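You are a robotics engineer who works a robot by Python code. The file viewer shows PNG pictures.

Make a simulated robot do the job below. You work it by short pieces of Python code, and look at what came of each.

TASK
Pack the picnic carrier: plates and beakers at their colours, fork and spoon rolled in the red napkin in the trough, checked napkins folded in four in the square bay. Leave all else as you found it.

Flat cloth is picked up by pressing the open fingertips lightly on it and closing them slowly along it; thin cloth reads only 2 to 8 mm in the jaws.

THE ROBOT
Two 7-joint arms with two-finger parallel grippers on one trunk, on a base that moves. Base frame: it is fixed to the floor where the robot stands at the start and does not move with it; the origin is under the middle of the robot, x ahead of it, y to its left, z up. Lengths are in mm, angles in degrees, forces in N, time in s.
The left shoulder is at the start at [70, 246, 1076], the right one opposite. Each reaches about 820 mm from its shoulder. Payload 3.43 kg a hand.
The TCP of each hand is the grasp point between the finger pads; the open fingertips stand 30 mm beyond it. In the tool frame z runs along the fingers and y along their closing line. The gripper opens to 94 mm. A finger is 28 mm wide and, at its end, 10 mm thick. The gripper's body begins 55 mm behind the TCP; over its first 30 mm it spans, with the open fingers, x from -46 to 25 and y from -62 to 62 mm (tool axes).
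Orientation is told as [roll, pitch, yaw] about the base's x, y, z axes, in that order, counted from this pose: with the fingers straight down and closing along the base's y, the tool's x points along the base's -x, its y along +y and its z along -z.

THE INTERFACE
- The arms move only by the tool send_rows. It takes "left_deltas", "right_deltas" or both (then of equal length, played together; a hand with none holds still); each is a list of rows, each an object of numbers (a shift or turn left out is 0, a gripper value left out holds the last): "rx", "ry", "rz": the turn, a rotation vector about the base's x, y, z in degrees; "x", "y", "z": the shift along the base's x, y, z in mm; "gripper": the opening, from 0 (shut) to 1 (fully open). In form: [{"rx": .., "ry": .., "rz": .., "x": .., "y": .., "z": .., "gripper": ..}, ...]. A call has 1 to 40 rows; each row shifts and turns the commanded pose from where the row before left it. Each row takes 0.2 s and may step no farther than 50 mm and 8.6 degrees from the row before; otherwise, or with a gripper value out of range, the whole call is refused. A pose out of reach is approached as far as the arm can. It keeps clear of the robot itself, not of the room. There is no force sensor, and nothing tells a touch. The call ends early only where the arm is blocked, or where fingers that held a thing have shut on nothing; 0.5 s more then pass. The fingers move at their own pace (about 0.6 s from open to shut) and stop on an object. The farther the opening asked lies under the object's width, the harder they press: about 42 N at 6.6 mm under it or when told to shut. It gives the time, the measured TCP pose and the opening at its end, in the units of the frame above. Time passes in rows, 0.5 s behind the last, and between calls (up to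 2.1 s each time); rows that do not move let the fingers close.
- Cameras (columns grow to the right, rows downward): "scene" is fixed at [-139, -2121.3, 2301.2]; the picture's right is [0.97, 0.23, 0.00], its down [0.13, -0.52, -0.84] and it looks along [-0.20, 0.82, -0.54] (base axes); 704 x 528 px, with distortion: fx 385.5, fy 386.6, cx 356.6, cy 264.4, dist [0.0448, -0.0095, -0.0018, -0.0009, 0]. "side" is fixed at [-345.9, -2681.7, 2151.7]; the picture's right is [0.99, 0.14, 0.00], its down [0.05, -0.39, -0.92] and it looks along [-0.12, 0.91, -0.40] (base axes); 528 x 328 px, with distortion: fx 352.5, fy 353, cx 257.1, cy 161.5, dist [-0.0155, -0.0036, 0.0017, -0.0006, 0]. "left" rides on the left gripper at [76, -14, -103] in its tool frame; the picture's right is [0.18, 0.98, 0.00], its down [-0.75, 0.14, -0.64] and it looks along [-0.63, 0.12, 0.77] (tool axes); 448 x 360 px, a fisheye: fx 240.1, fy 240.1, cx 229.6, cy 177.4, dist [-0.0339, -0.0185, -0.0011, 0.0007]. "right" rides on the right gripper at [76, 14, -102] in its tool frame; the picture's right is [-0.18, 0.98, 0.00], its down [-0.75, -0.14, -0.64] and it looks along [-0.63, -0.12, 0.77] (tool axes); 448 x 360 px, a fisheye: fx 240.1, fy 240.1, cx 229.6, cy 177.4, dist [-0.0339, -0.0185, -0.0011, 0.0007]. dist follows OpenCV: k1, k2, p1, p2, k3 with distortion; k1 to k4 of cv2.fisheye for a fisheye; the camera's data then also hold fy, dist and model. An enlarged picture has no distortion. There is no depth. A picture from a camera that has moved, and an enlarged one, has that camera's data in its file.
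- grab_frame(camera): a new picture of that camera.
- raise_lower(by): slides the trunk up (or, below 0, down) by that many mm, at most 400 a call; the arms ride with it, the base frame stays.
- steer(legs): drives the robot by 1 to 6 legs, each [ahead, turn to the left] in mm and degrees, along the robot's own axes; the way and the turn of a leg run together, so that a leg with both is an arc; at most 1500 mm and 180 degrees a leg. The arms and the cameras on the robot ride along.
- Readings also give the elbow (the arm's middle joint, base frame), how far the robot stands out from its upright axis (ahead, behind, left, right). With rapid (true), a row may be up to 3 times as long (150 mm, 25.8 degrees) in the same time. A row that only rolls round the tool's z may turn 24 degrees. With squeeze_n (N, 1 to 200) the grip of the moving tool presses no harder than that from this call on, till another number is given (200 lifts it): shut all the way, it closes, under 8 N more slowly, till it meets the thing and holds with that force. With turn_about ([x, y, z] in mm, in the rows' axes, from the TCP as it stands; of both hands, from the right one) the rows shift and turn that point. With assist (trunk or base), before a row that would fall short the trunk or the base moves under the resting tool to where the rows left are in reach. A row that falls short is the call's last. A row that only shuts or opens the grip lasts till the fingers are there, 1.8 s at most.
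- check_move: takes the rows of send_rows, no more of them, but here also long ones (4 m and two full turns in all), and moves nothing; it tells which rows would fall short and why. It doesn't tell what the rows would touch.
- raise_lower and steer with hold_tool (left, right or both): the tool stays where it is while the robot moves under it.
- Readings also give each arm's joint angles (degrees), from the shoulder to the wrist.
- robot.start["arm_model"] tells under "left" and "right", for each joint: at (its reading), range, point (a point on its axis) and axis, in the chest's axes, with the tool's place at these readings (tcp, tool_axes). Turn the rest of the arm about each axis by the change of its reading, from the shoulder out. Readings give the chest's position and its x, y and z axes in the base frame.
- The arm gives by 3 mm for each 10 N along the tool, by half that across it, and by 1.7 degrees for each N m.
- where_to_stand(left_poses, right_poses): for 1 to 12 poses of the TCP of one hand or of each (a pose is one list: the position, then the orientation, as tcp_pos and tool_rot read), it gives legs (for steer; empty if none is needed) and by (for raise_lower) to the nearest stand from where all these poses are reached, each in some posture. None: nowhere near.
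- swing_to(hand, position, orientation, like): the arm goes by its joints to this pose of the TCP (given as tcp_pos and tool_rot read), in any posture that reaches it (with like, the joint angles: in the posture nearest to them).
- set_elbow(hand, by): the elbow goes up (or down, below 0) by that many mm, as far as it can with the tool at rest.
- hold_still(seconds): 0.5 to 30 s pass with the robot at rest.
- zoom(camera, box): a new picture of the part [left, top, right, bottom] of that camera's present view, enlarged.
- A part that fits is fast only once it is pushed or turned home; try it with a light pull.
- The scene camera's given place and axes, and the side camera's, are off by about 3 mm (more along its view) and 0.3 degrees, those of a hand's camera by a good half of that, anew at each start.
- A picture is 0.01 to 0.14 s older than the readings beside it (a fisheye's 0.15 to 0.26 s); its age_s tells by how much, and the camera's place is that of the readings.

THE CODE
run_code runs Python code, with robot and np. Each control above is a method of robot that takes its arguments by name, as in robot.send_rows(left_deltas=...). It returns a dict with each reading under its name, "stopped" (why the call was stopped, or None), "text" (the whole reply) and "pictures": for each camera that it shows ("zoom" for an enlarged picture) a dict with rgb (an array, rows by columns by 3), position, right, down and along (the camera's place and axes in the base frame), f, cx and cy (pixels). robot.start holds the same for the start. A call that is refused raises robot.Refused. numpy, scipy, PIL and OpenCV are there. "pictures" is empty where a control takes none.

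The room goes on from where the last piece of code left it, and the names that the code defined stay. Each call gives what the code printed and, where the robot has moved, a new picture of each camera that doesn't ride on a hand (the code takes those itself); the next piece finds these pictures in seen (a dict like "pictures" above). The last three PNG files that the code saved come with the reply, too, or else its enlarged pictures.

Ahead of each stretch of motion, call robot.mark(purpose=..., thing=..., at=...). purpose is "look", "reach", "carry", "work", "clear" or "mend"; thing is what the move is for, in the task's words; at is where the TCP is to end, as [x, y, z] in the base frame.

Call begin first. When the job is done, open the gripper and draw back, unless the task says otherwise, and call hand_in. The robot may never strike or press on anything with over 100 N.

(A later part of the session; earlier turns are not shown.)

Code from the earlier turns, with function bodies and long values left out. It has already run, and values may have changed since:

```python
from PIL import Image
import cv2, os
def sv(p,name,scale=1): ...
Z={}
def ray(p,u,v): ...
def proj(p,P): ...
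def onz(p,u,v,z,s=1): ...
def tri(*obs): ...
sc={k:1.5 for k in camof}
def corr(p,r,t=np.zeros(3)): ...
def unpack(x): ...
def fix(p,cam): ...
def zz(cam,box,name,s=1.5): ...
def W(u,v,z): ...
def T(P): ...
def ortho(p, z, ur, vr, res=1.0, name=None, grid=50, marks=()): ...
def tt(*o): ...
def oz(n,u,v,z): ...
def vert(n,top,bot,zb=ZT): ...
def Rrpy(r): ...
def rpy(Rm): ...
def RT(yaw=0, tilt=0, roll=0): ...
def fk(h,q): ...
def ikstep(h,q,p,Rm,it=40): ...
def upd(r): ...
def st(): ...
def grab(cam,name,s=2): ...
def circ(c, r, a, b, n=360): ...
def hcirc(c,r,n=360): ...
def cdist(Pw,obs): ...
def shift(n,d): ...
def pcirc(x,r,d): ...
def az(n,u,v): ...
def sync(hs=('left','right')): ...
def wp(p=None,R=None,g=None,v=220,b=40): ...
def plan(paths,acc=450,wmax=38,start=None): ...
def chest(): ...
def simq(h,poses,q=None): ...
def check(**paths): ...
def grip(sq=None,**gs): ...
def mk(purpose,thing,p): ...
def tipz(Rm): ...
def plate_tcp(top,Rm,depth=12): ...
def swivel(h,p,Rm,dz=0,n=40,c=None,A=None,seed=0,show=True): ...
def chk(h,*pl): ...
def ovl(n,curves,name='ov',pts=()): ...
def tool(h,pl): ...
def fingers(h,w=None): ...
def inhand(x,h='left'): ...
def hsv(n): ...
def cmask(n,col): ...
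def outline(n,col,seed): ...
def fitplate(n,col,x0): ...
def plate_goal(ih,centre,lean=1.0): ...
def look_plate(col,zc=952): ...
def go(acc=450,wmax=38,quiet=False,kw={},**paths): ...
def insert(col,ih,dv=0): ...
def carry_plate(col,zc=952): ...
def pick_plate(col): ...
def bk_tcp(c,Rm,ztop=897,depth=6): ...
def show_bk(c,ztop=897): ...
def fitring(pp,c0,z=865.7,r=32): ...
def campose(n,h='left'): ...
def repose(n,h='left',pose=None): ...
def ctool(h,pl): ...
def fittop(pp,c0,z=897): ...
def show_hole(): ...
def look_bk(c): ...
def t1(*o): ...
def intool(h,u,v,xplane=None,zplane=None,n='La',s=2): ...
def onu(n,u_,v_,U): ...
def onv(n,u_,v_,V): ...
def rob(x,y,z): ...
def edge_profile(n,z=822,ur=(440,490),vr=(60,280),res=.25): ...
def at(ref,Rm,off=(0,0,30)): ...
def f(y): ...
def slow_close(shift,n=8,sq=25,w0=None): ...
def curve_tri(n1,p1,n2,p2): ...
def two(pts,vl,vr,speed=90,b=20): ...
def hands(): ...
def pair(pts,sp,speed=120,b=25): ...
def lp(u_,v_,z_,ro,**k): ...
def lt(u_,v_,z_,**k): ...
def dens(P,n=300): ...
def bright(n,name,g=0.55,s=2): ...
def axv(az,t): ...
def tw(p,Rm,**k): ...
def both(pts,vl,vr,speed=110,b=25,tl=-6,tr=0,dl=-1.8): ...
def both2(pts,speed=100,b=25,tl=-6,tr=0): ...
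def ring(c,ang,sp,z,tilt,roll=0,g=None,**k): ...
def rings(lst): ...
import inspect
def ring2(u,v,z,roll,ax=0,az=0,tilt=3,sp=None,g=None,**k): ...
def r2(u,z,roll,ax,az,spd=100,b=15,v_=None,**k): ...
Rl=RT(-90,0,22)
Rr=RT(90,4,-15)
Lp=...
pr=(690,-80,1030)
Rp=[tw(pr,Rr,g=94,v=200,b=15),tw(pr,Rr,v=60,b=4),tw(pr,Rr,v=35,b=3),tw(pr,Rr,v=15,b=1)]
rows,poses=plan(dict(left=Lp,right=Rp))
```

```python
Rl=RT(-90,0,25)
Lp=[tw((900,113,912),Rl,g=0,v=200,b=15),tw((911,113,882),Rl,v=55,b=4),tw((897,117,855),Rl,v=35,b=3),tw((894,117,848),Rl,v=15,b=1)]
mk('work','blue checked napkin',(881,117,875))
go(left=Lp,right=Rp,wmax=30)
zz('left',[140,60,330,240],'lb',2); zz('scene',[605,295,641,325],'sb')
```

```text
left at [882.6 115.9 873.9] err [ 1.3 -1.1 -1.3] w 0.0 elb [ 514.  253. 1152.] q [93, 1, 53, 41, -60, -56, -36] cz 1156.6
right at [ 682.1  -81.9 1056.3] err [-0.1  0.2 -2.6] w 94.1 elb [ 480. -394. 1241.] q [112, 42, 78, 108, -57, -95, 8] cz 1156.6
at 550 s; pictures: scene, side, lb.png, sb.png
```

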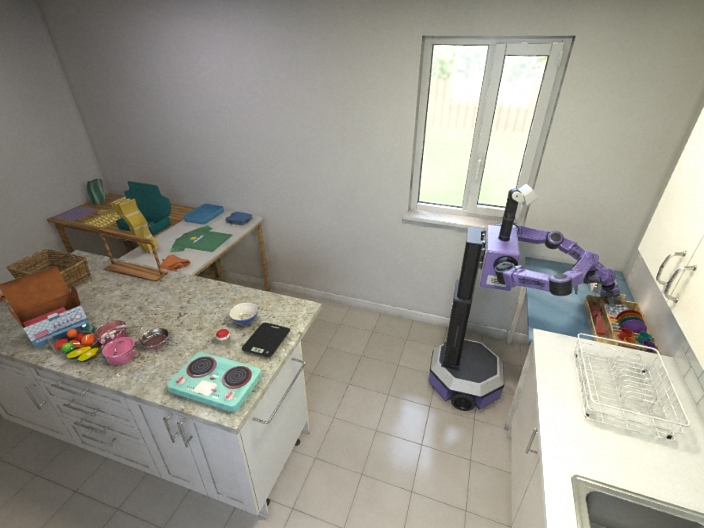

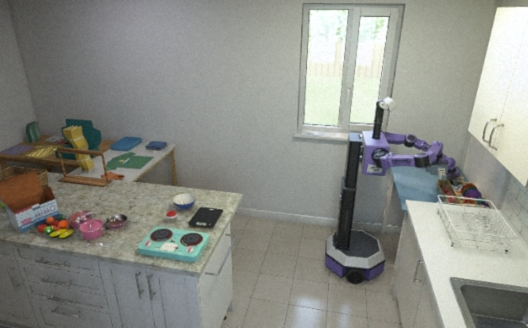

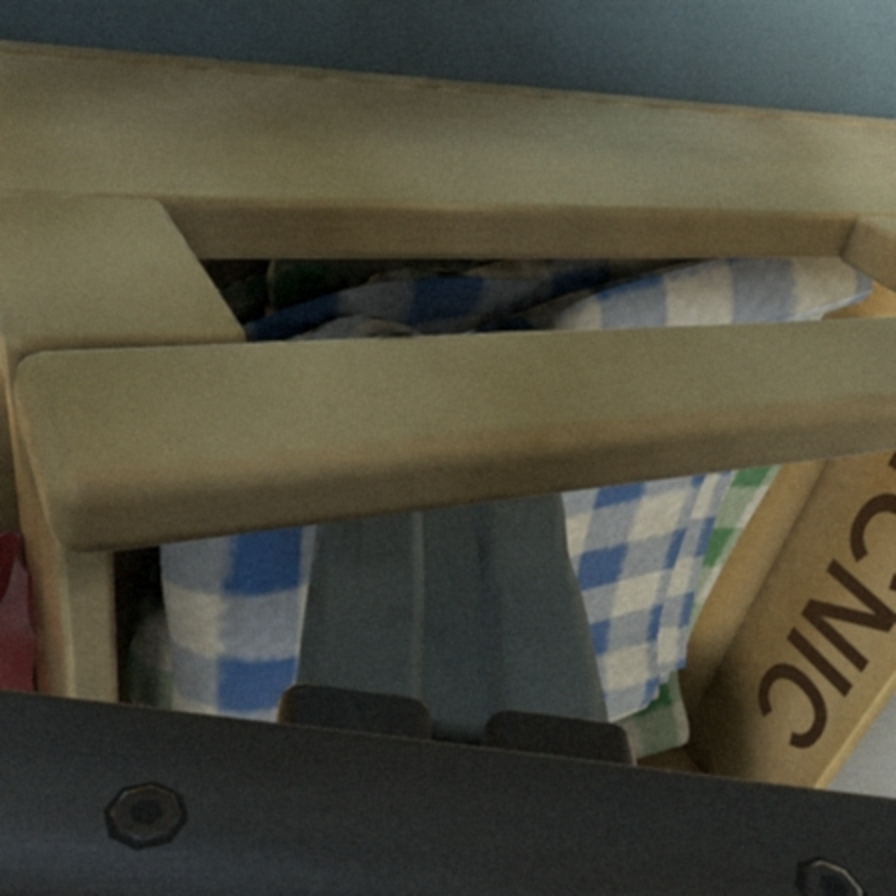

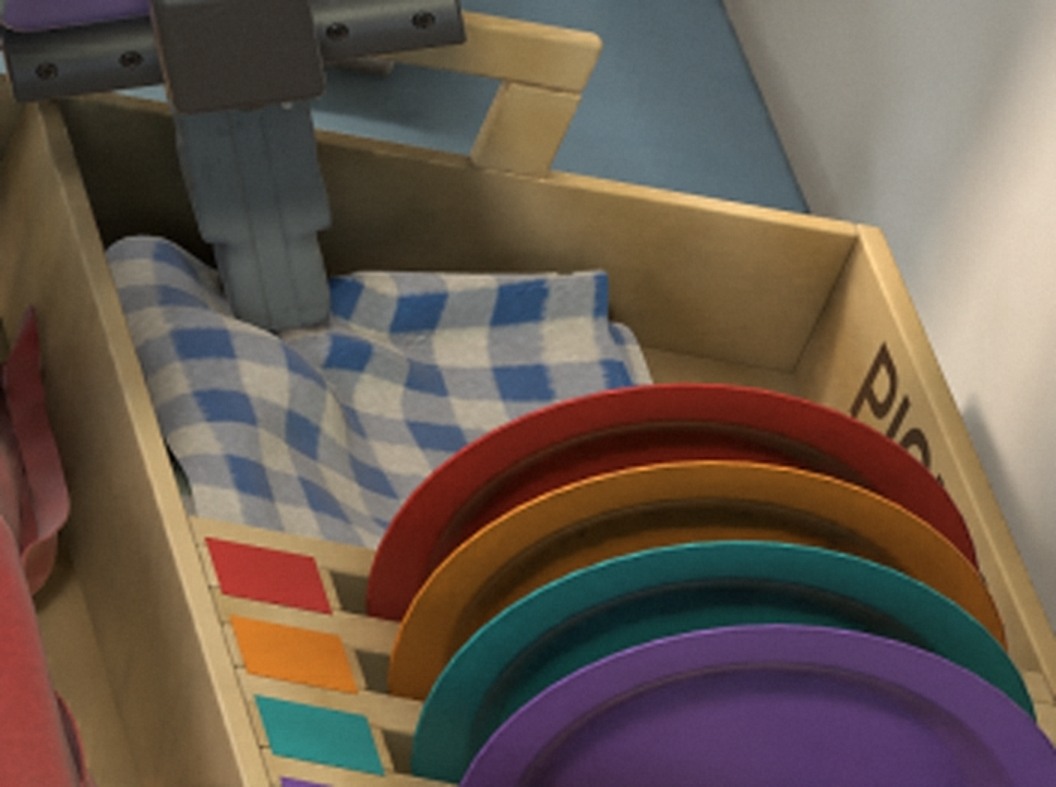

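```python
mk('clear','blue checked napkin',(836,112,992))
go(left=[tw((894,116,885),Rl,v=50,b=15),tw((880,113,930),Rl,v=130,b=20),tw((850,112,965),RT(-90,2,25),g=45,v=150)],wmax=30)
zz('left',[130,30,350,240],'lb',2); zz('scene',[605,295,641,325],'sb'); zz('side',[452,180,480,202],'d2')
```

```text
left at [838.4 112.5 990.3] err [ 1.  -0.5 -1.9] w 44.8 elb [ 496.  309. 1246.] q [112, 12, 55, 68, -59, -63, -24] cz 1156.5
at 553 s; pictures: scene, side, lb.png, sb.png, d2.png
```

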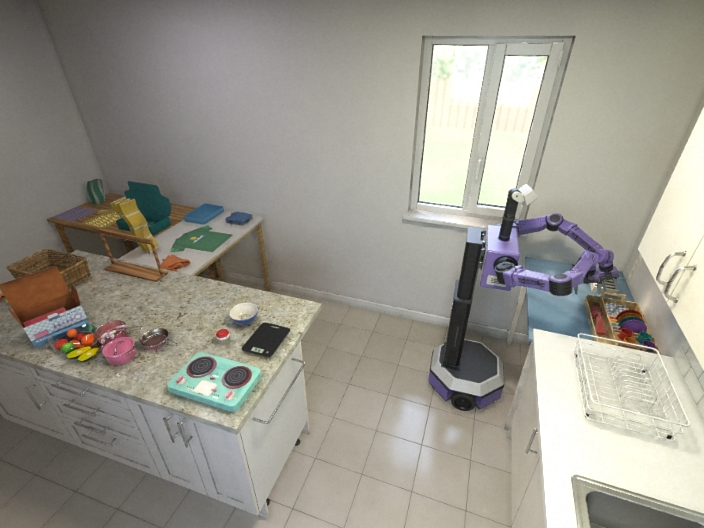

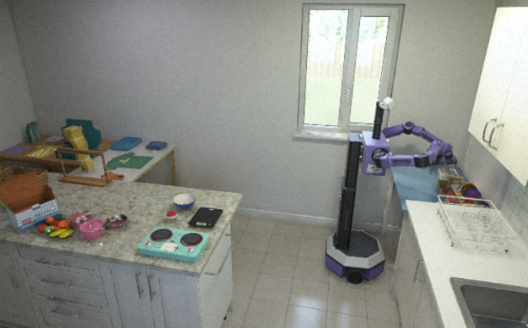

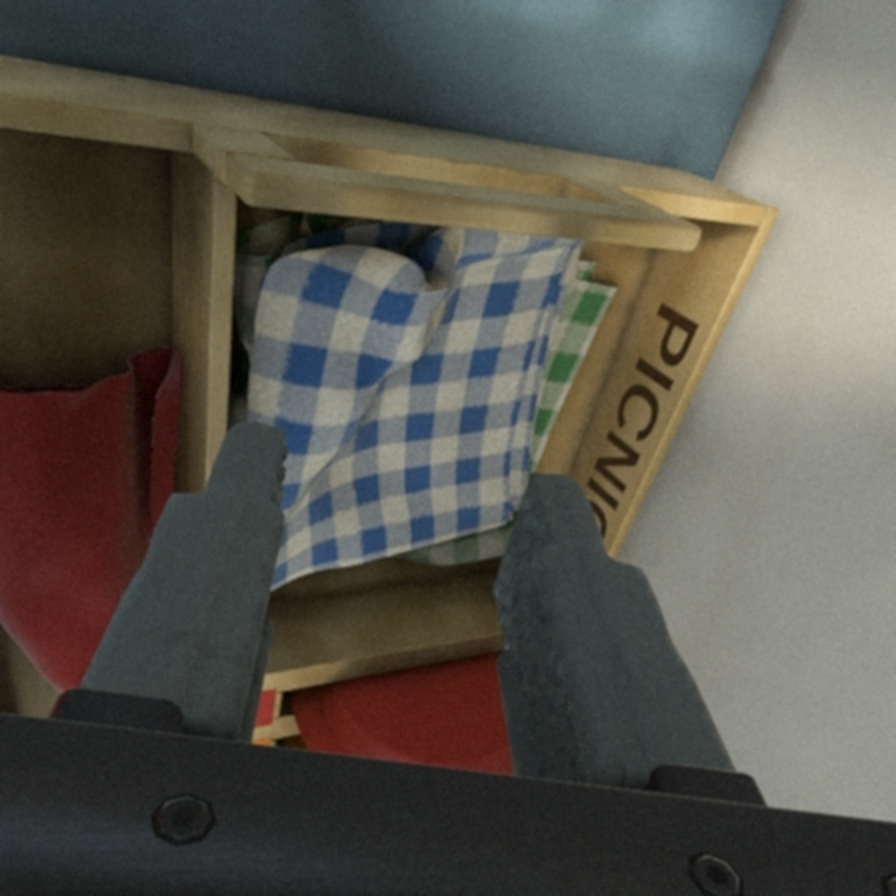

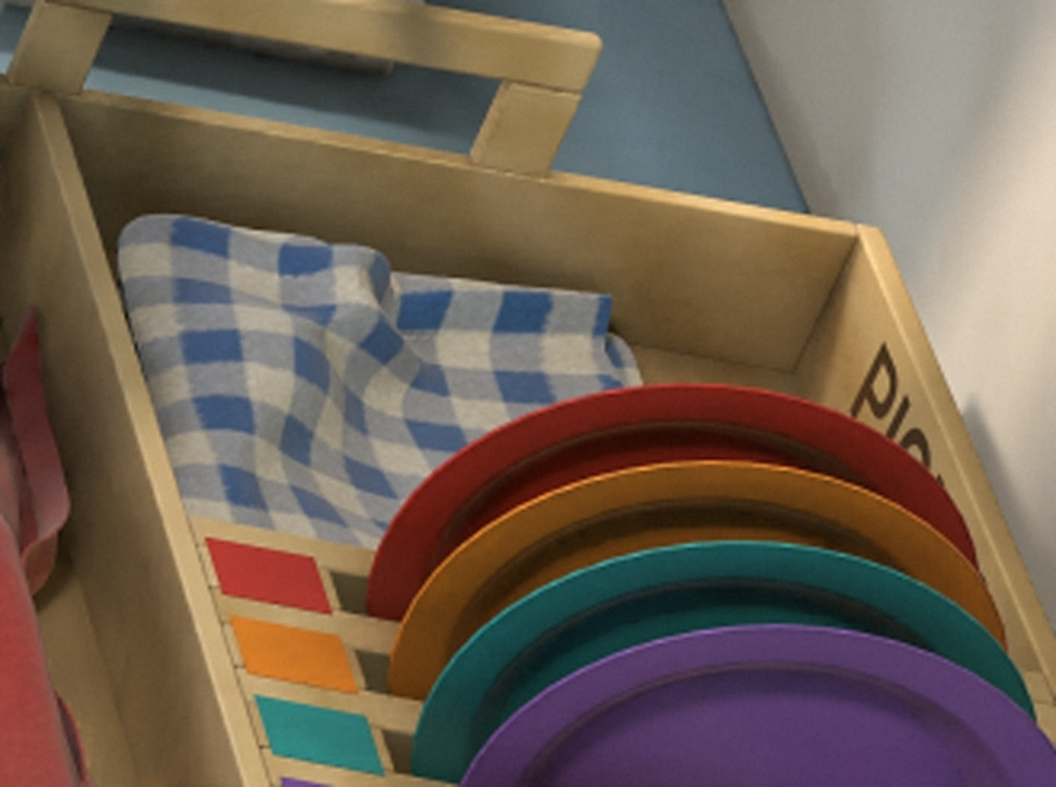

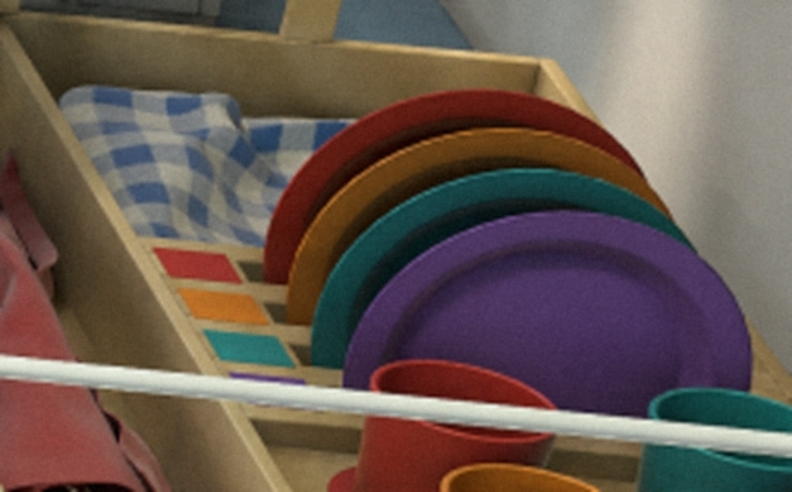

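```python
for a,b in [((325,287),(203,236)),((393,308),(305,260)),((305,365),(210,347)),((372,372),(312,368)),((502,300),(520,348)),((578,240),(610,295))]:
    print(a,tt(('lb',*a),('sb',*b)))
P=[tw((790,135,1000),RT(-90,3,21),g=70,v=200,b=30),tw((690,180,1035),RT(-90,4,15),g=94,v=200)]
check(left=P)
```

```text
(325, 287) (array([874., 123., 859.]), [0.1, 0.1])
(393, 308) (array([896., 119., 860.]), [0.7, 0.7])
(305, 365) (array([875.,  94., 846.]), [0.6, 0.6])
(372, 372) (array([899.,  93., 846.]), [1.9, 1.9])
(502, 300) (array([947., 119., 846.]), [0.2, 0.2])
(578, 240) (array([968., 142., 850.]), [1.2, 1.2])
left rows 7 qmin [113.  14.  53.  70. -59. -75. -23.] qmax [134.  38.  55. 106. -48. -63. -15.] err 0.1 elbow v 318.0 428.0 z 1253.0
every row is in reach
at 553 s; pictures: scene, side
```

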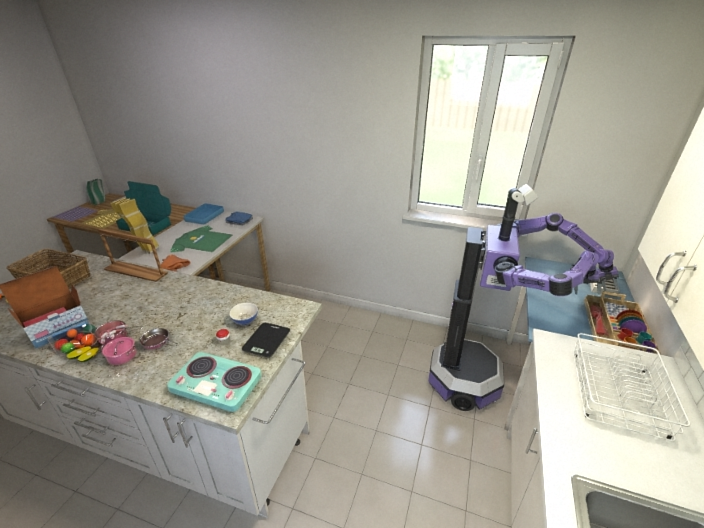

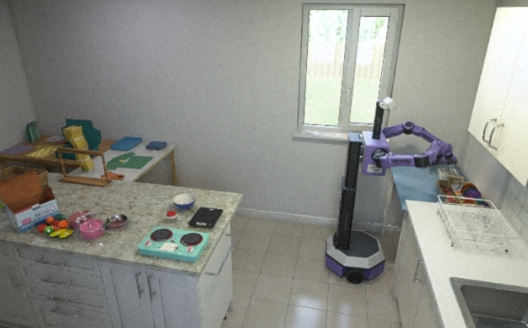

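```python
mk('clear','picnic carrier',(682,182,1064))
go(left=P,wmax=30)
st()
zz('scene',[575,280,675,365],'fin'); grab('right','R0'); grab('left','L0')
```

```text
left at [ 683.7  181.5 1061.4] err [ 1.4 -0.5 -2.5] w 91.8 elb [ 401.  427. 1311.] q [134, 38, 53, 106, -49, -75, -15] cz 1156.3
left T [ 683.7  181.5 1061.4] rot [15.3, -3.9, -95.8] w 91.8 elb [ 401.  427. 1311.] q [134, 38, 53, 106, -49, -75, -15]
right T [ 682.1  -82.  1056.3] rot [-15.0, -4.1, 84.0] w 94.1 elb [ 480. -394. 1241.] q [112, 42, 78, 108, -57, -95, 8]
base [167.   7.] 3.1 chest z 1156.3 t 554.4 stopped None
at 554 s; pictures: scene, side, fin.png, R0.png, L0.png
```

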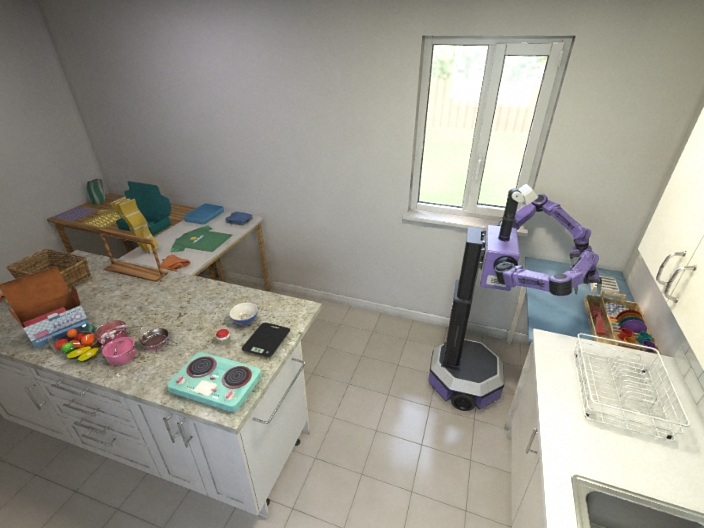

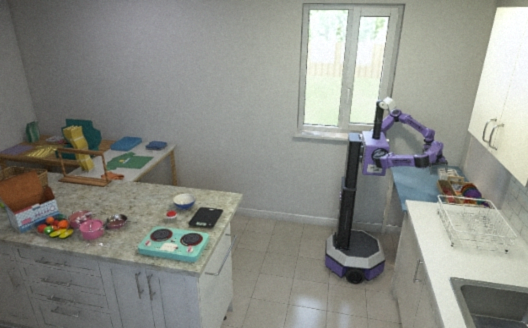

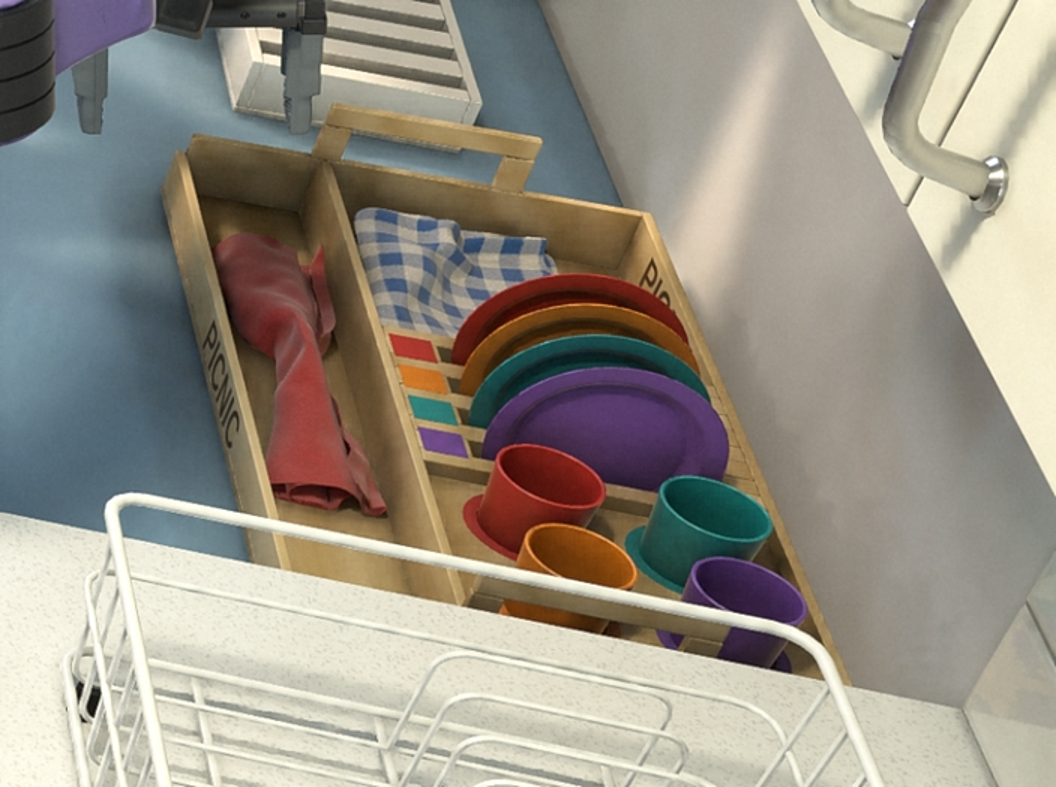

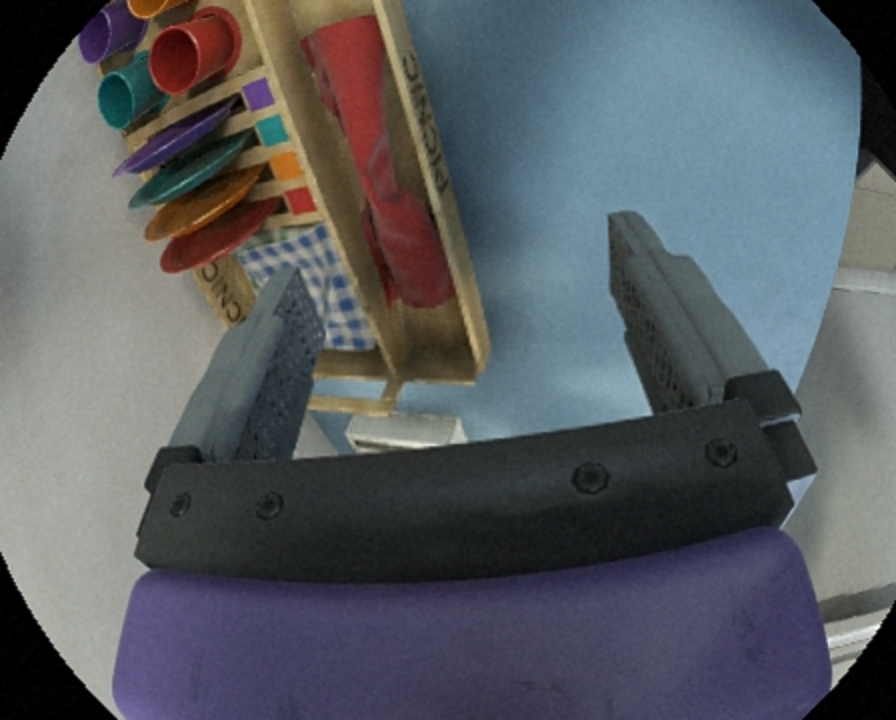

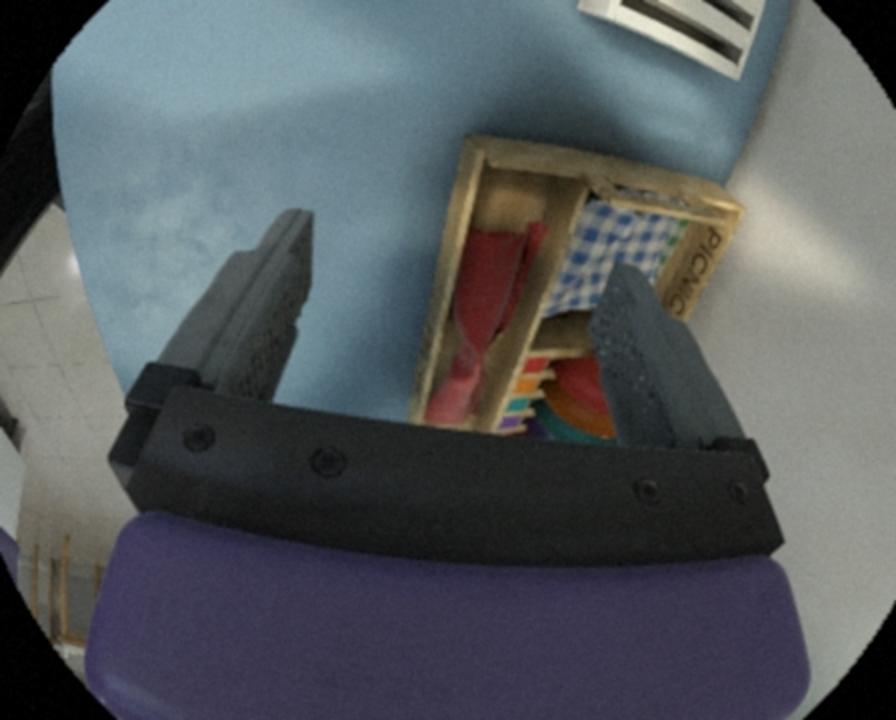

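```python
a=robot.start['pictures']['scene']['rgb']; b=robot.grab_frame(camera='scene')['pictures']['scene']['rgb']
d=np.abs(cv2.GaussianBlur(a,(5,5),0).astype(int)-cv2.GaussianBlur(b,(5,5),0).astype(int)).max(2)
Image.fromarray(np.hstack([a,np.repeat(np.clip(d*4,0,255).astype(np.uint8)[...,None],3,2)])).save('diff.png')
Image.fromarray(np.hstack([a[230:460,480:704],b[230:460,480:704]])).resize((1344,690),Image.BICUBIC).save('cmp.png')
zz('scene',[40,165,280,300],'far')
```

```text
at 554 s; pictures: diff.png, cmp.png, far.png
```

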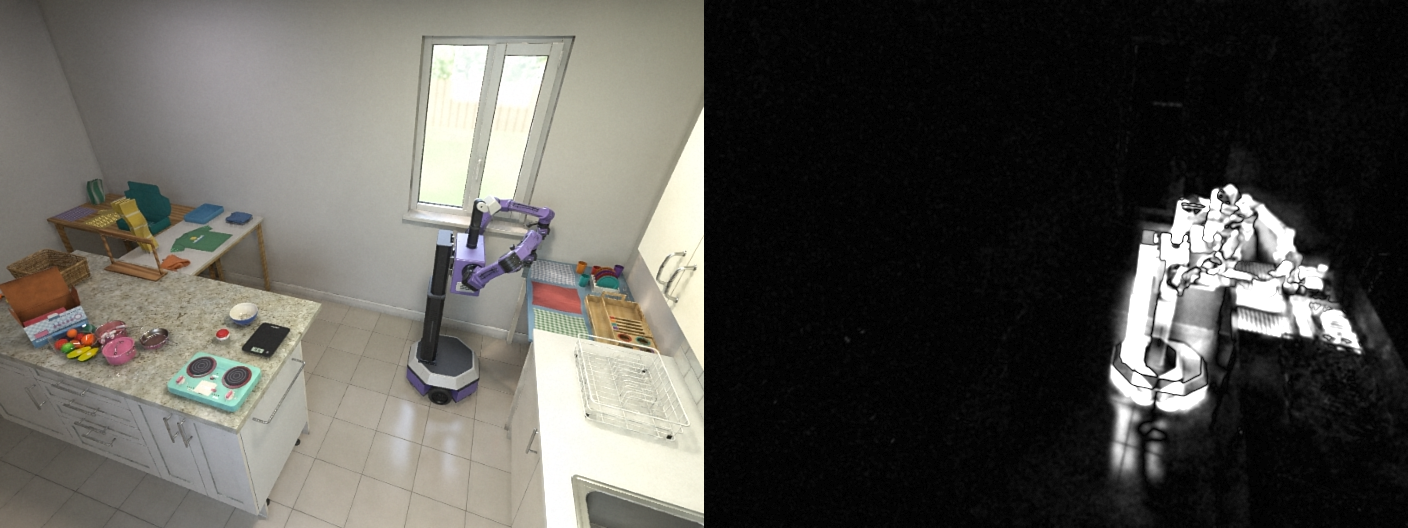

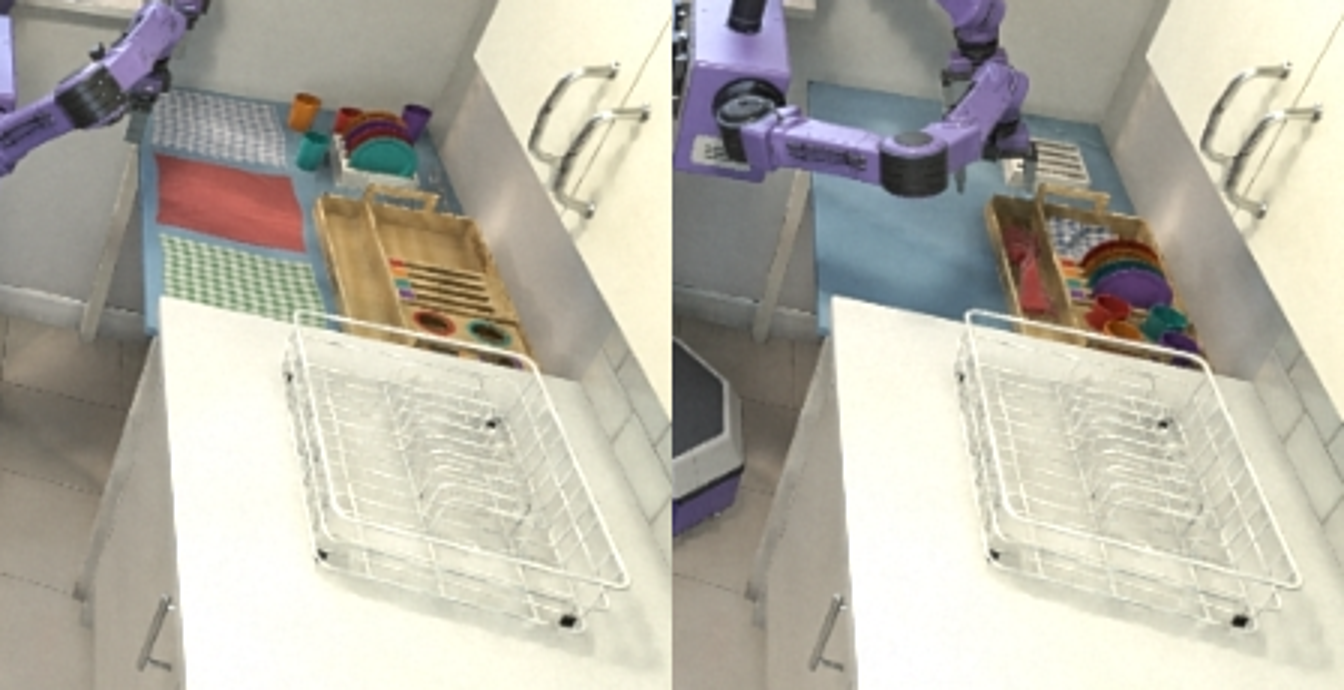

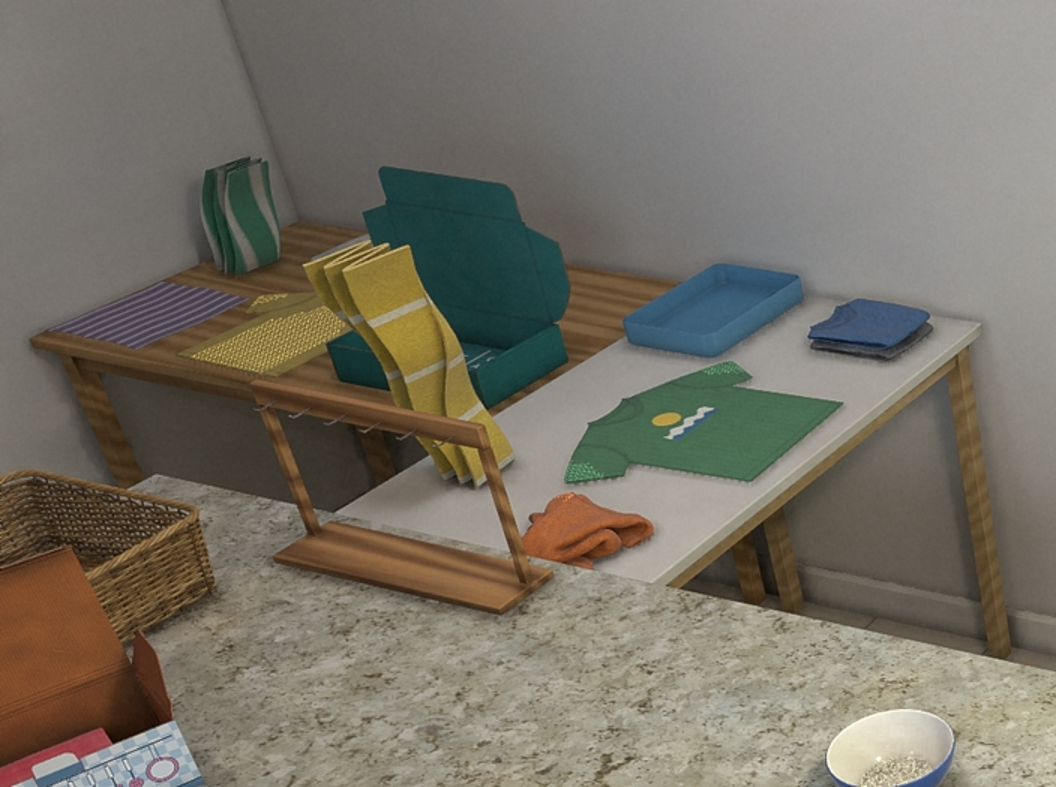

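Request:
hand_in()

```text
Handed in.
```

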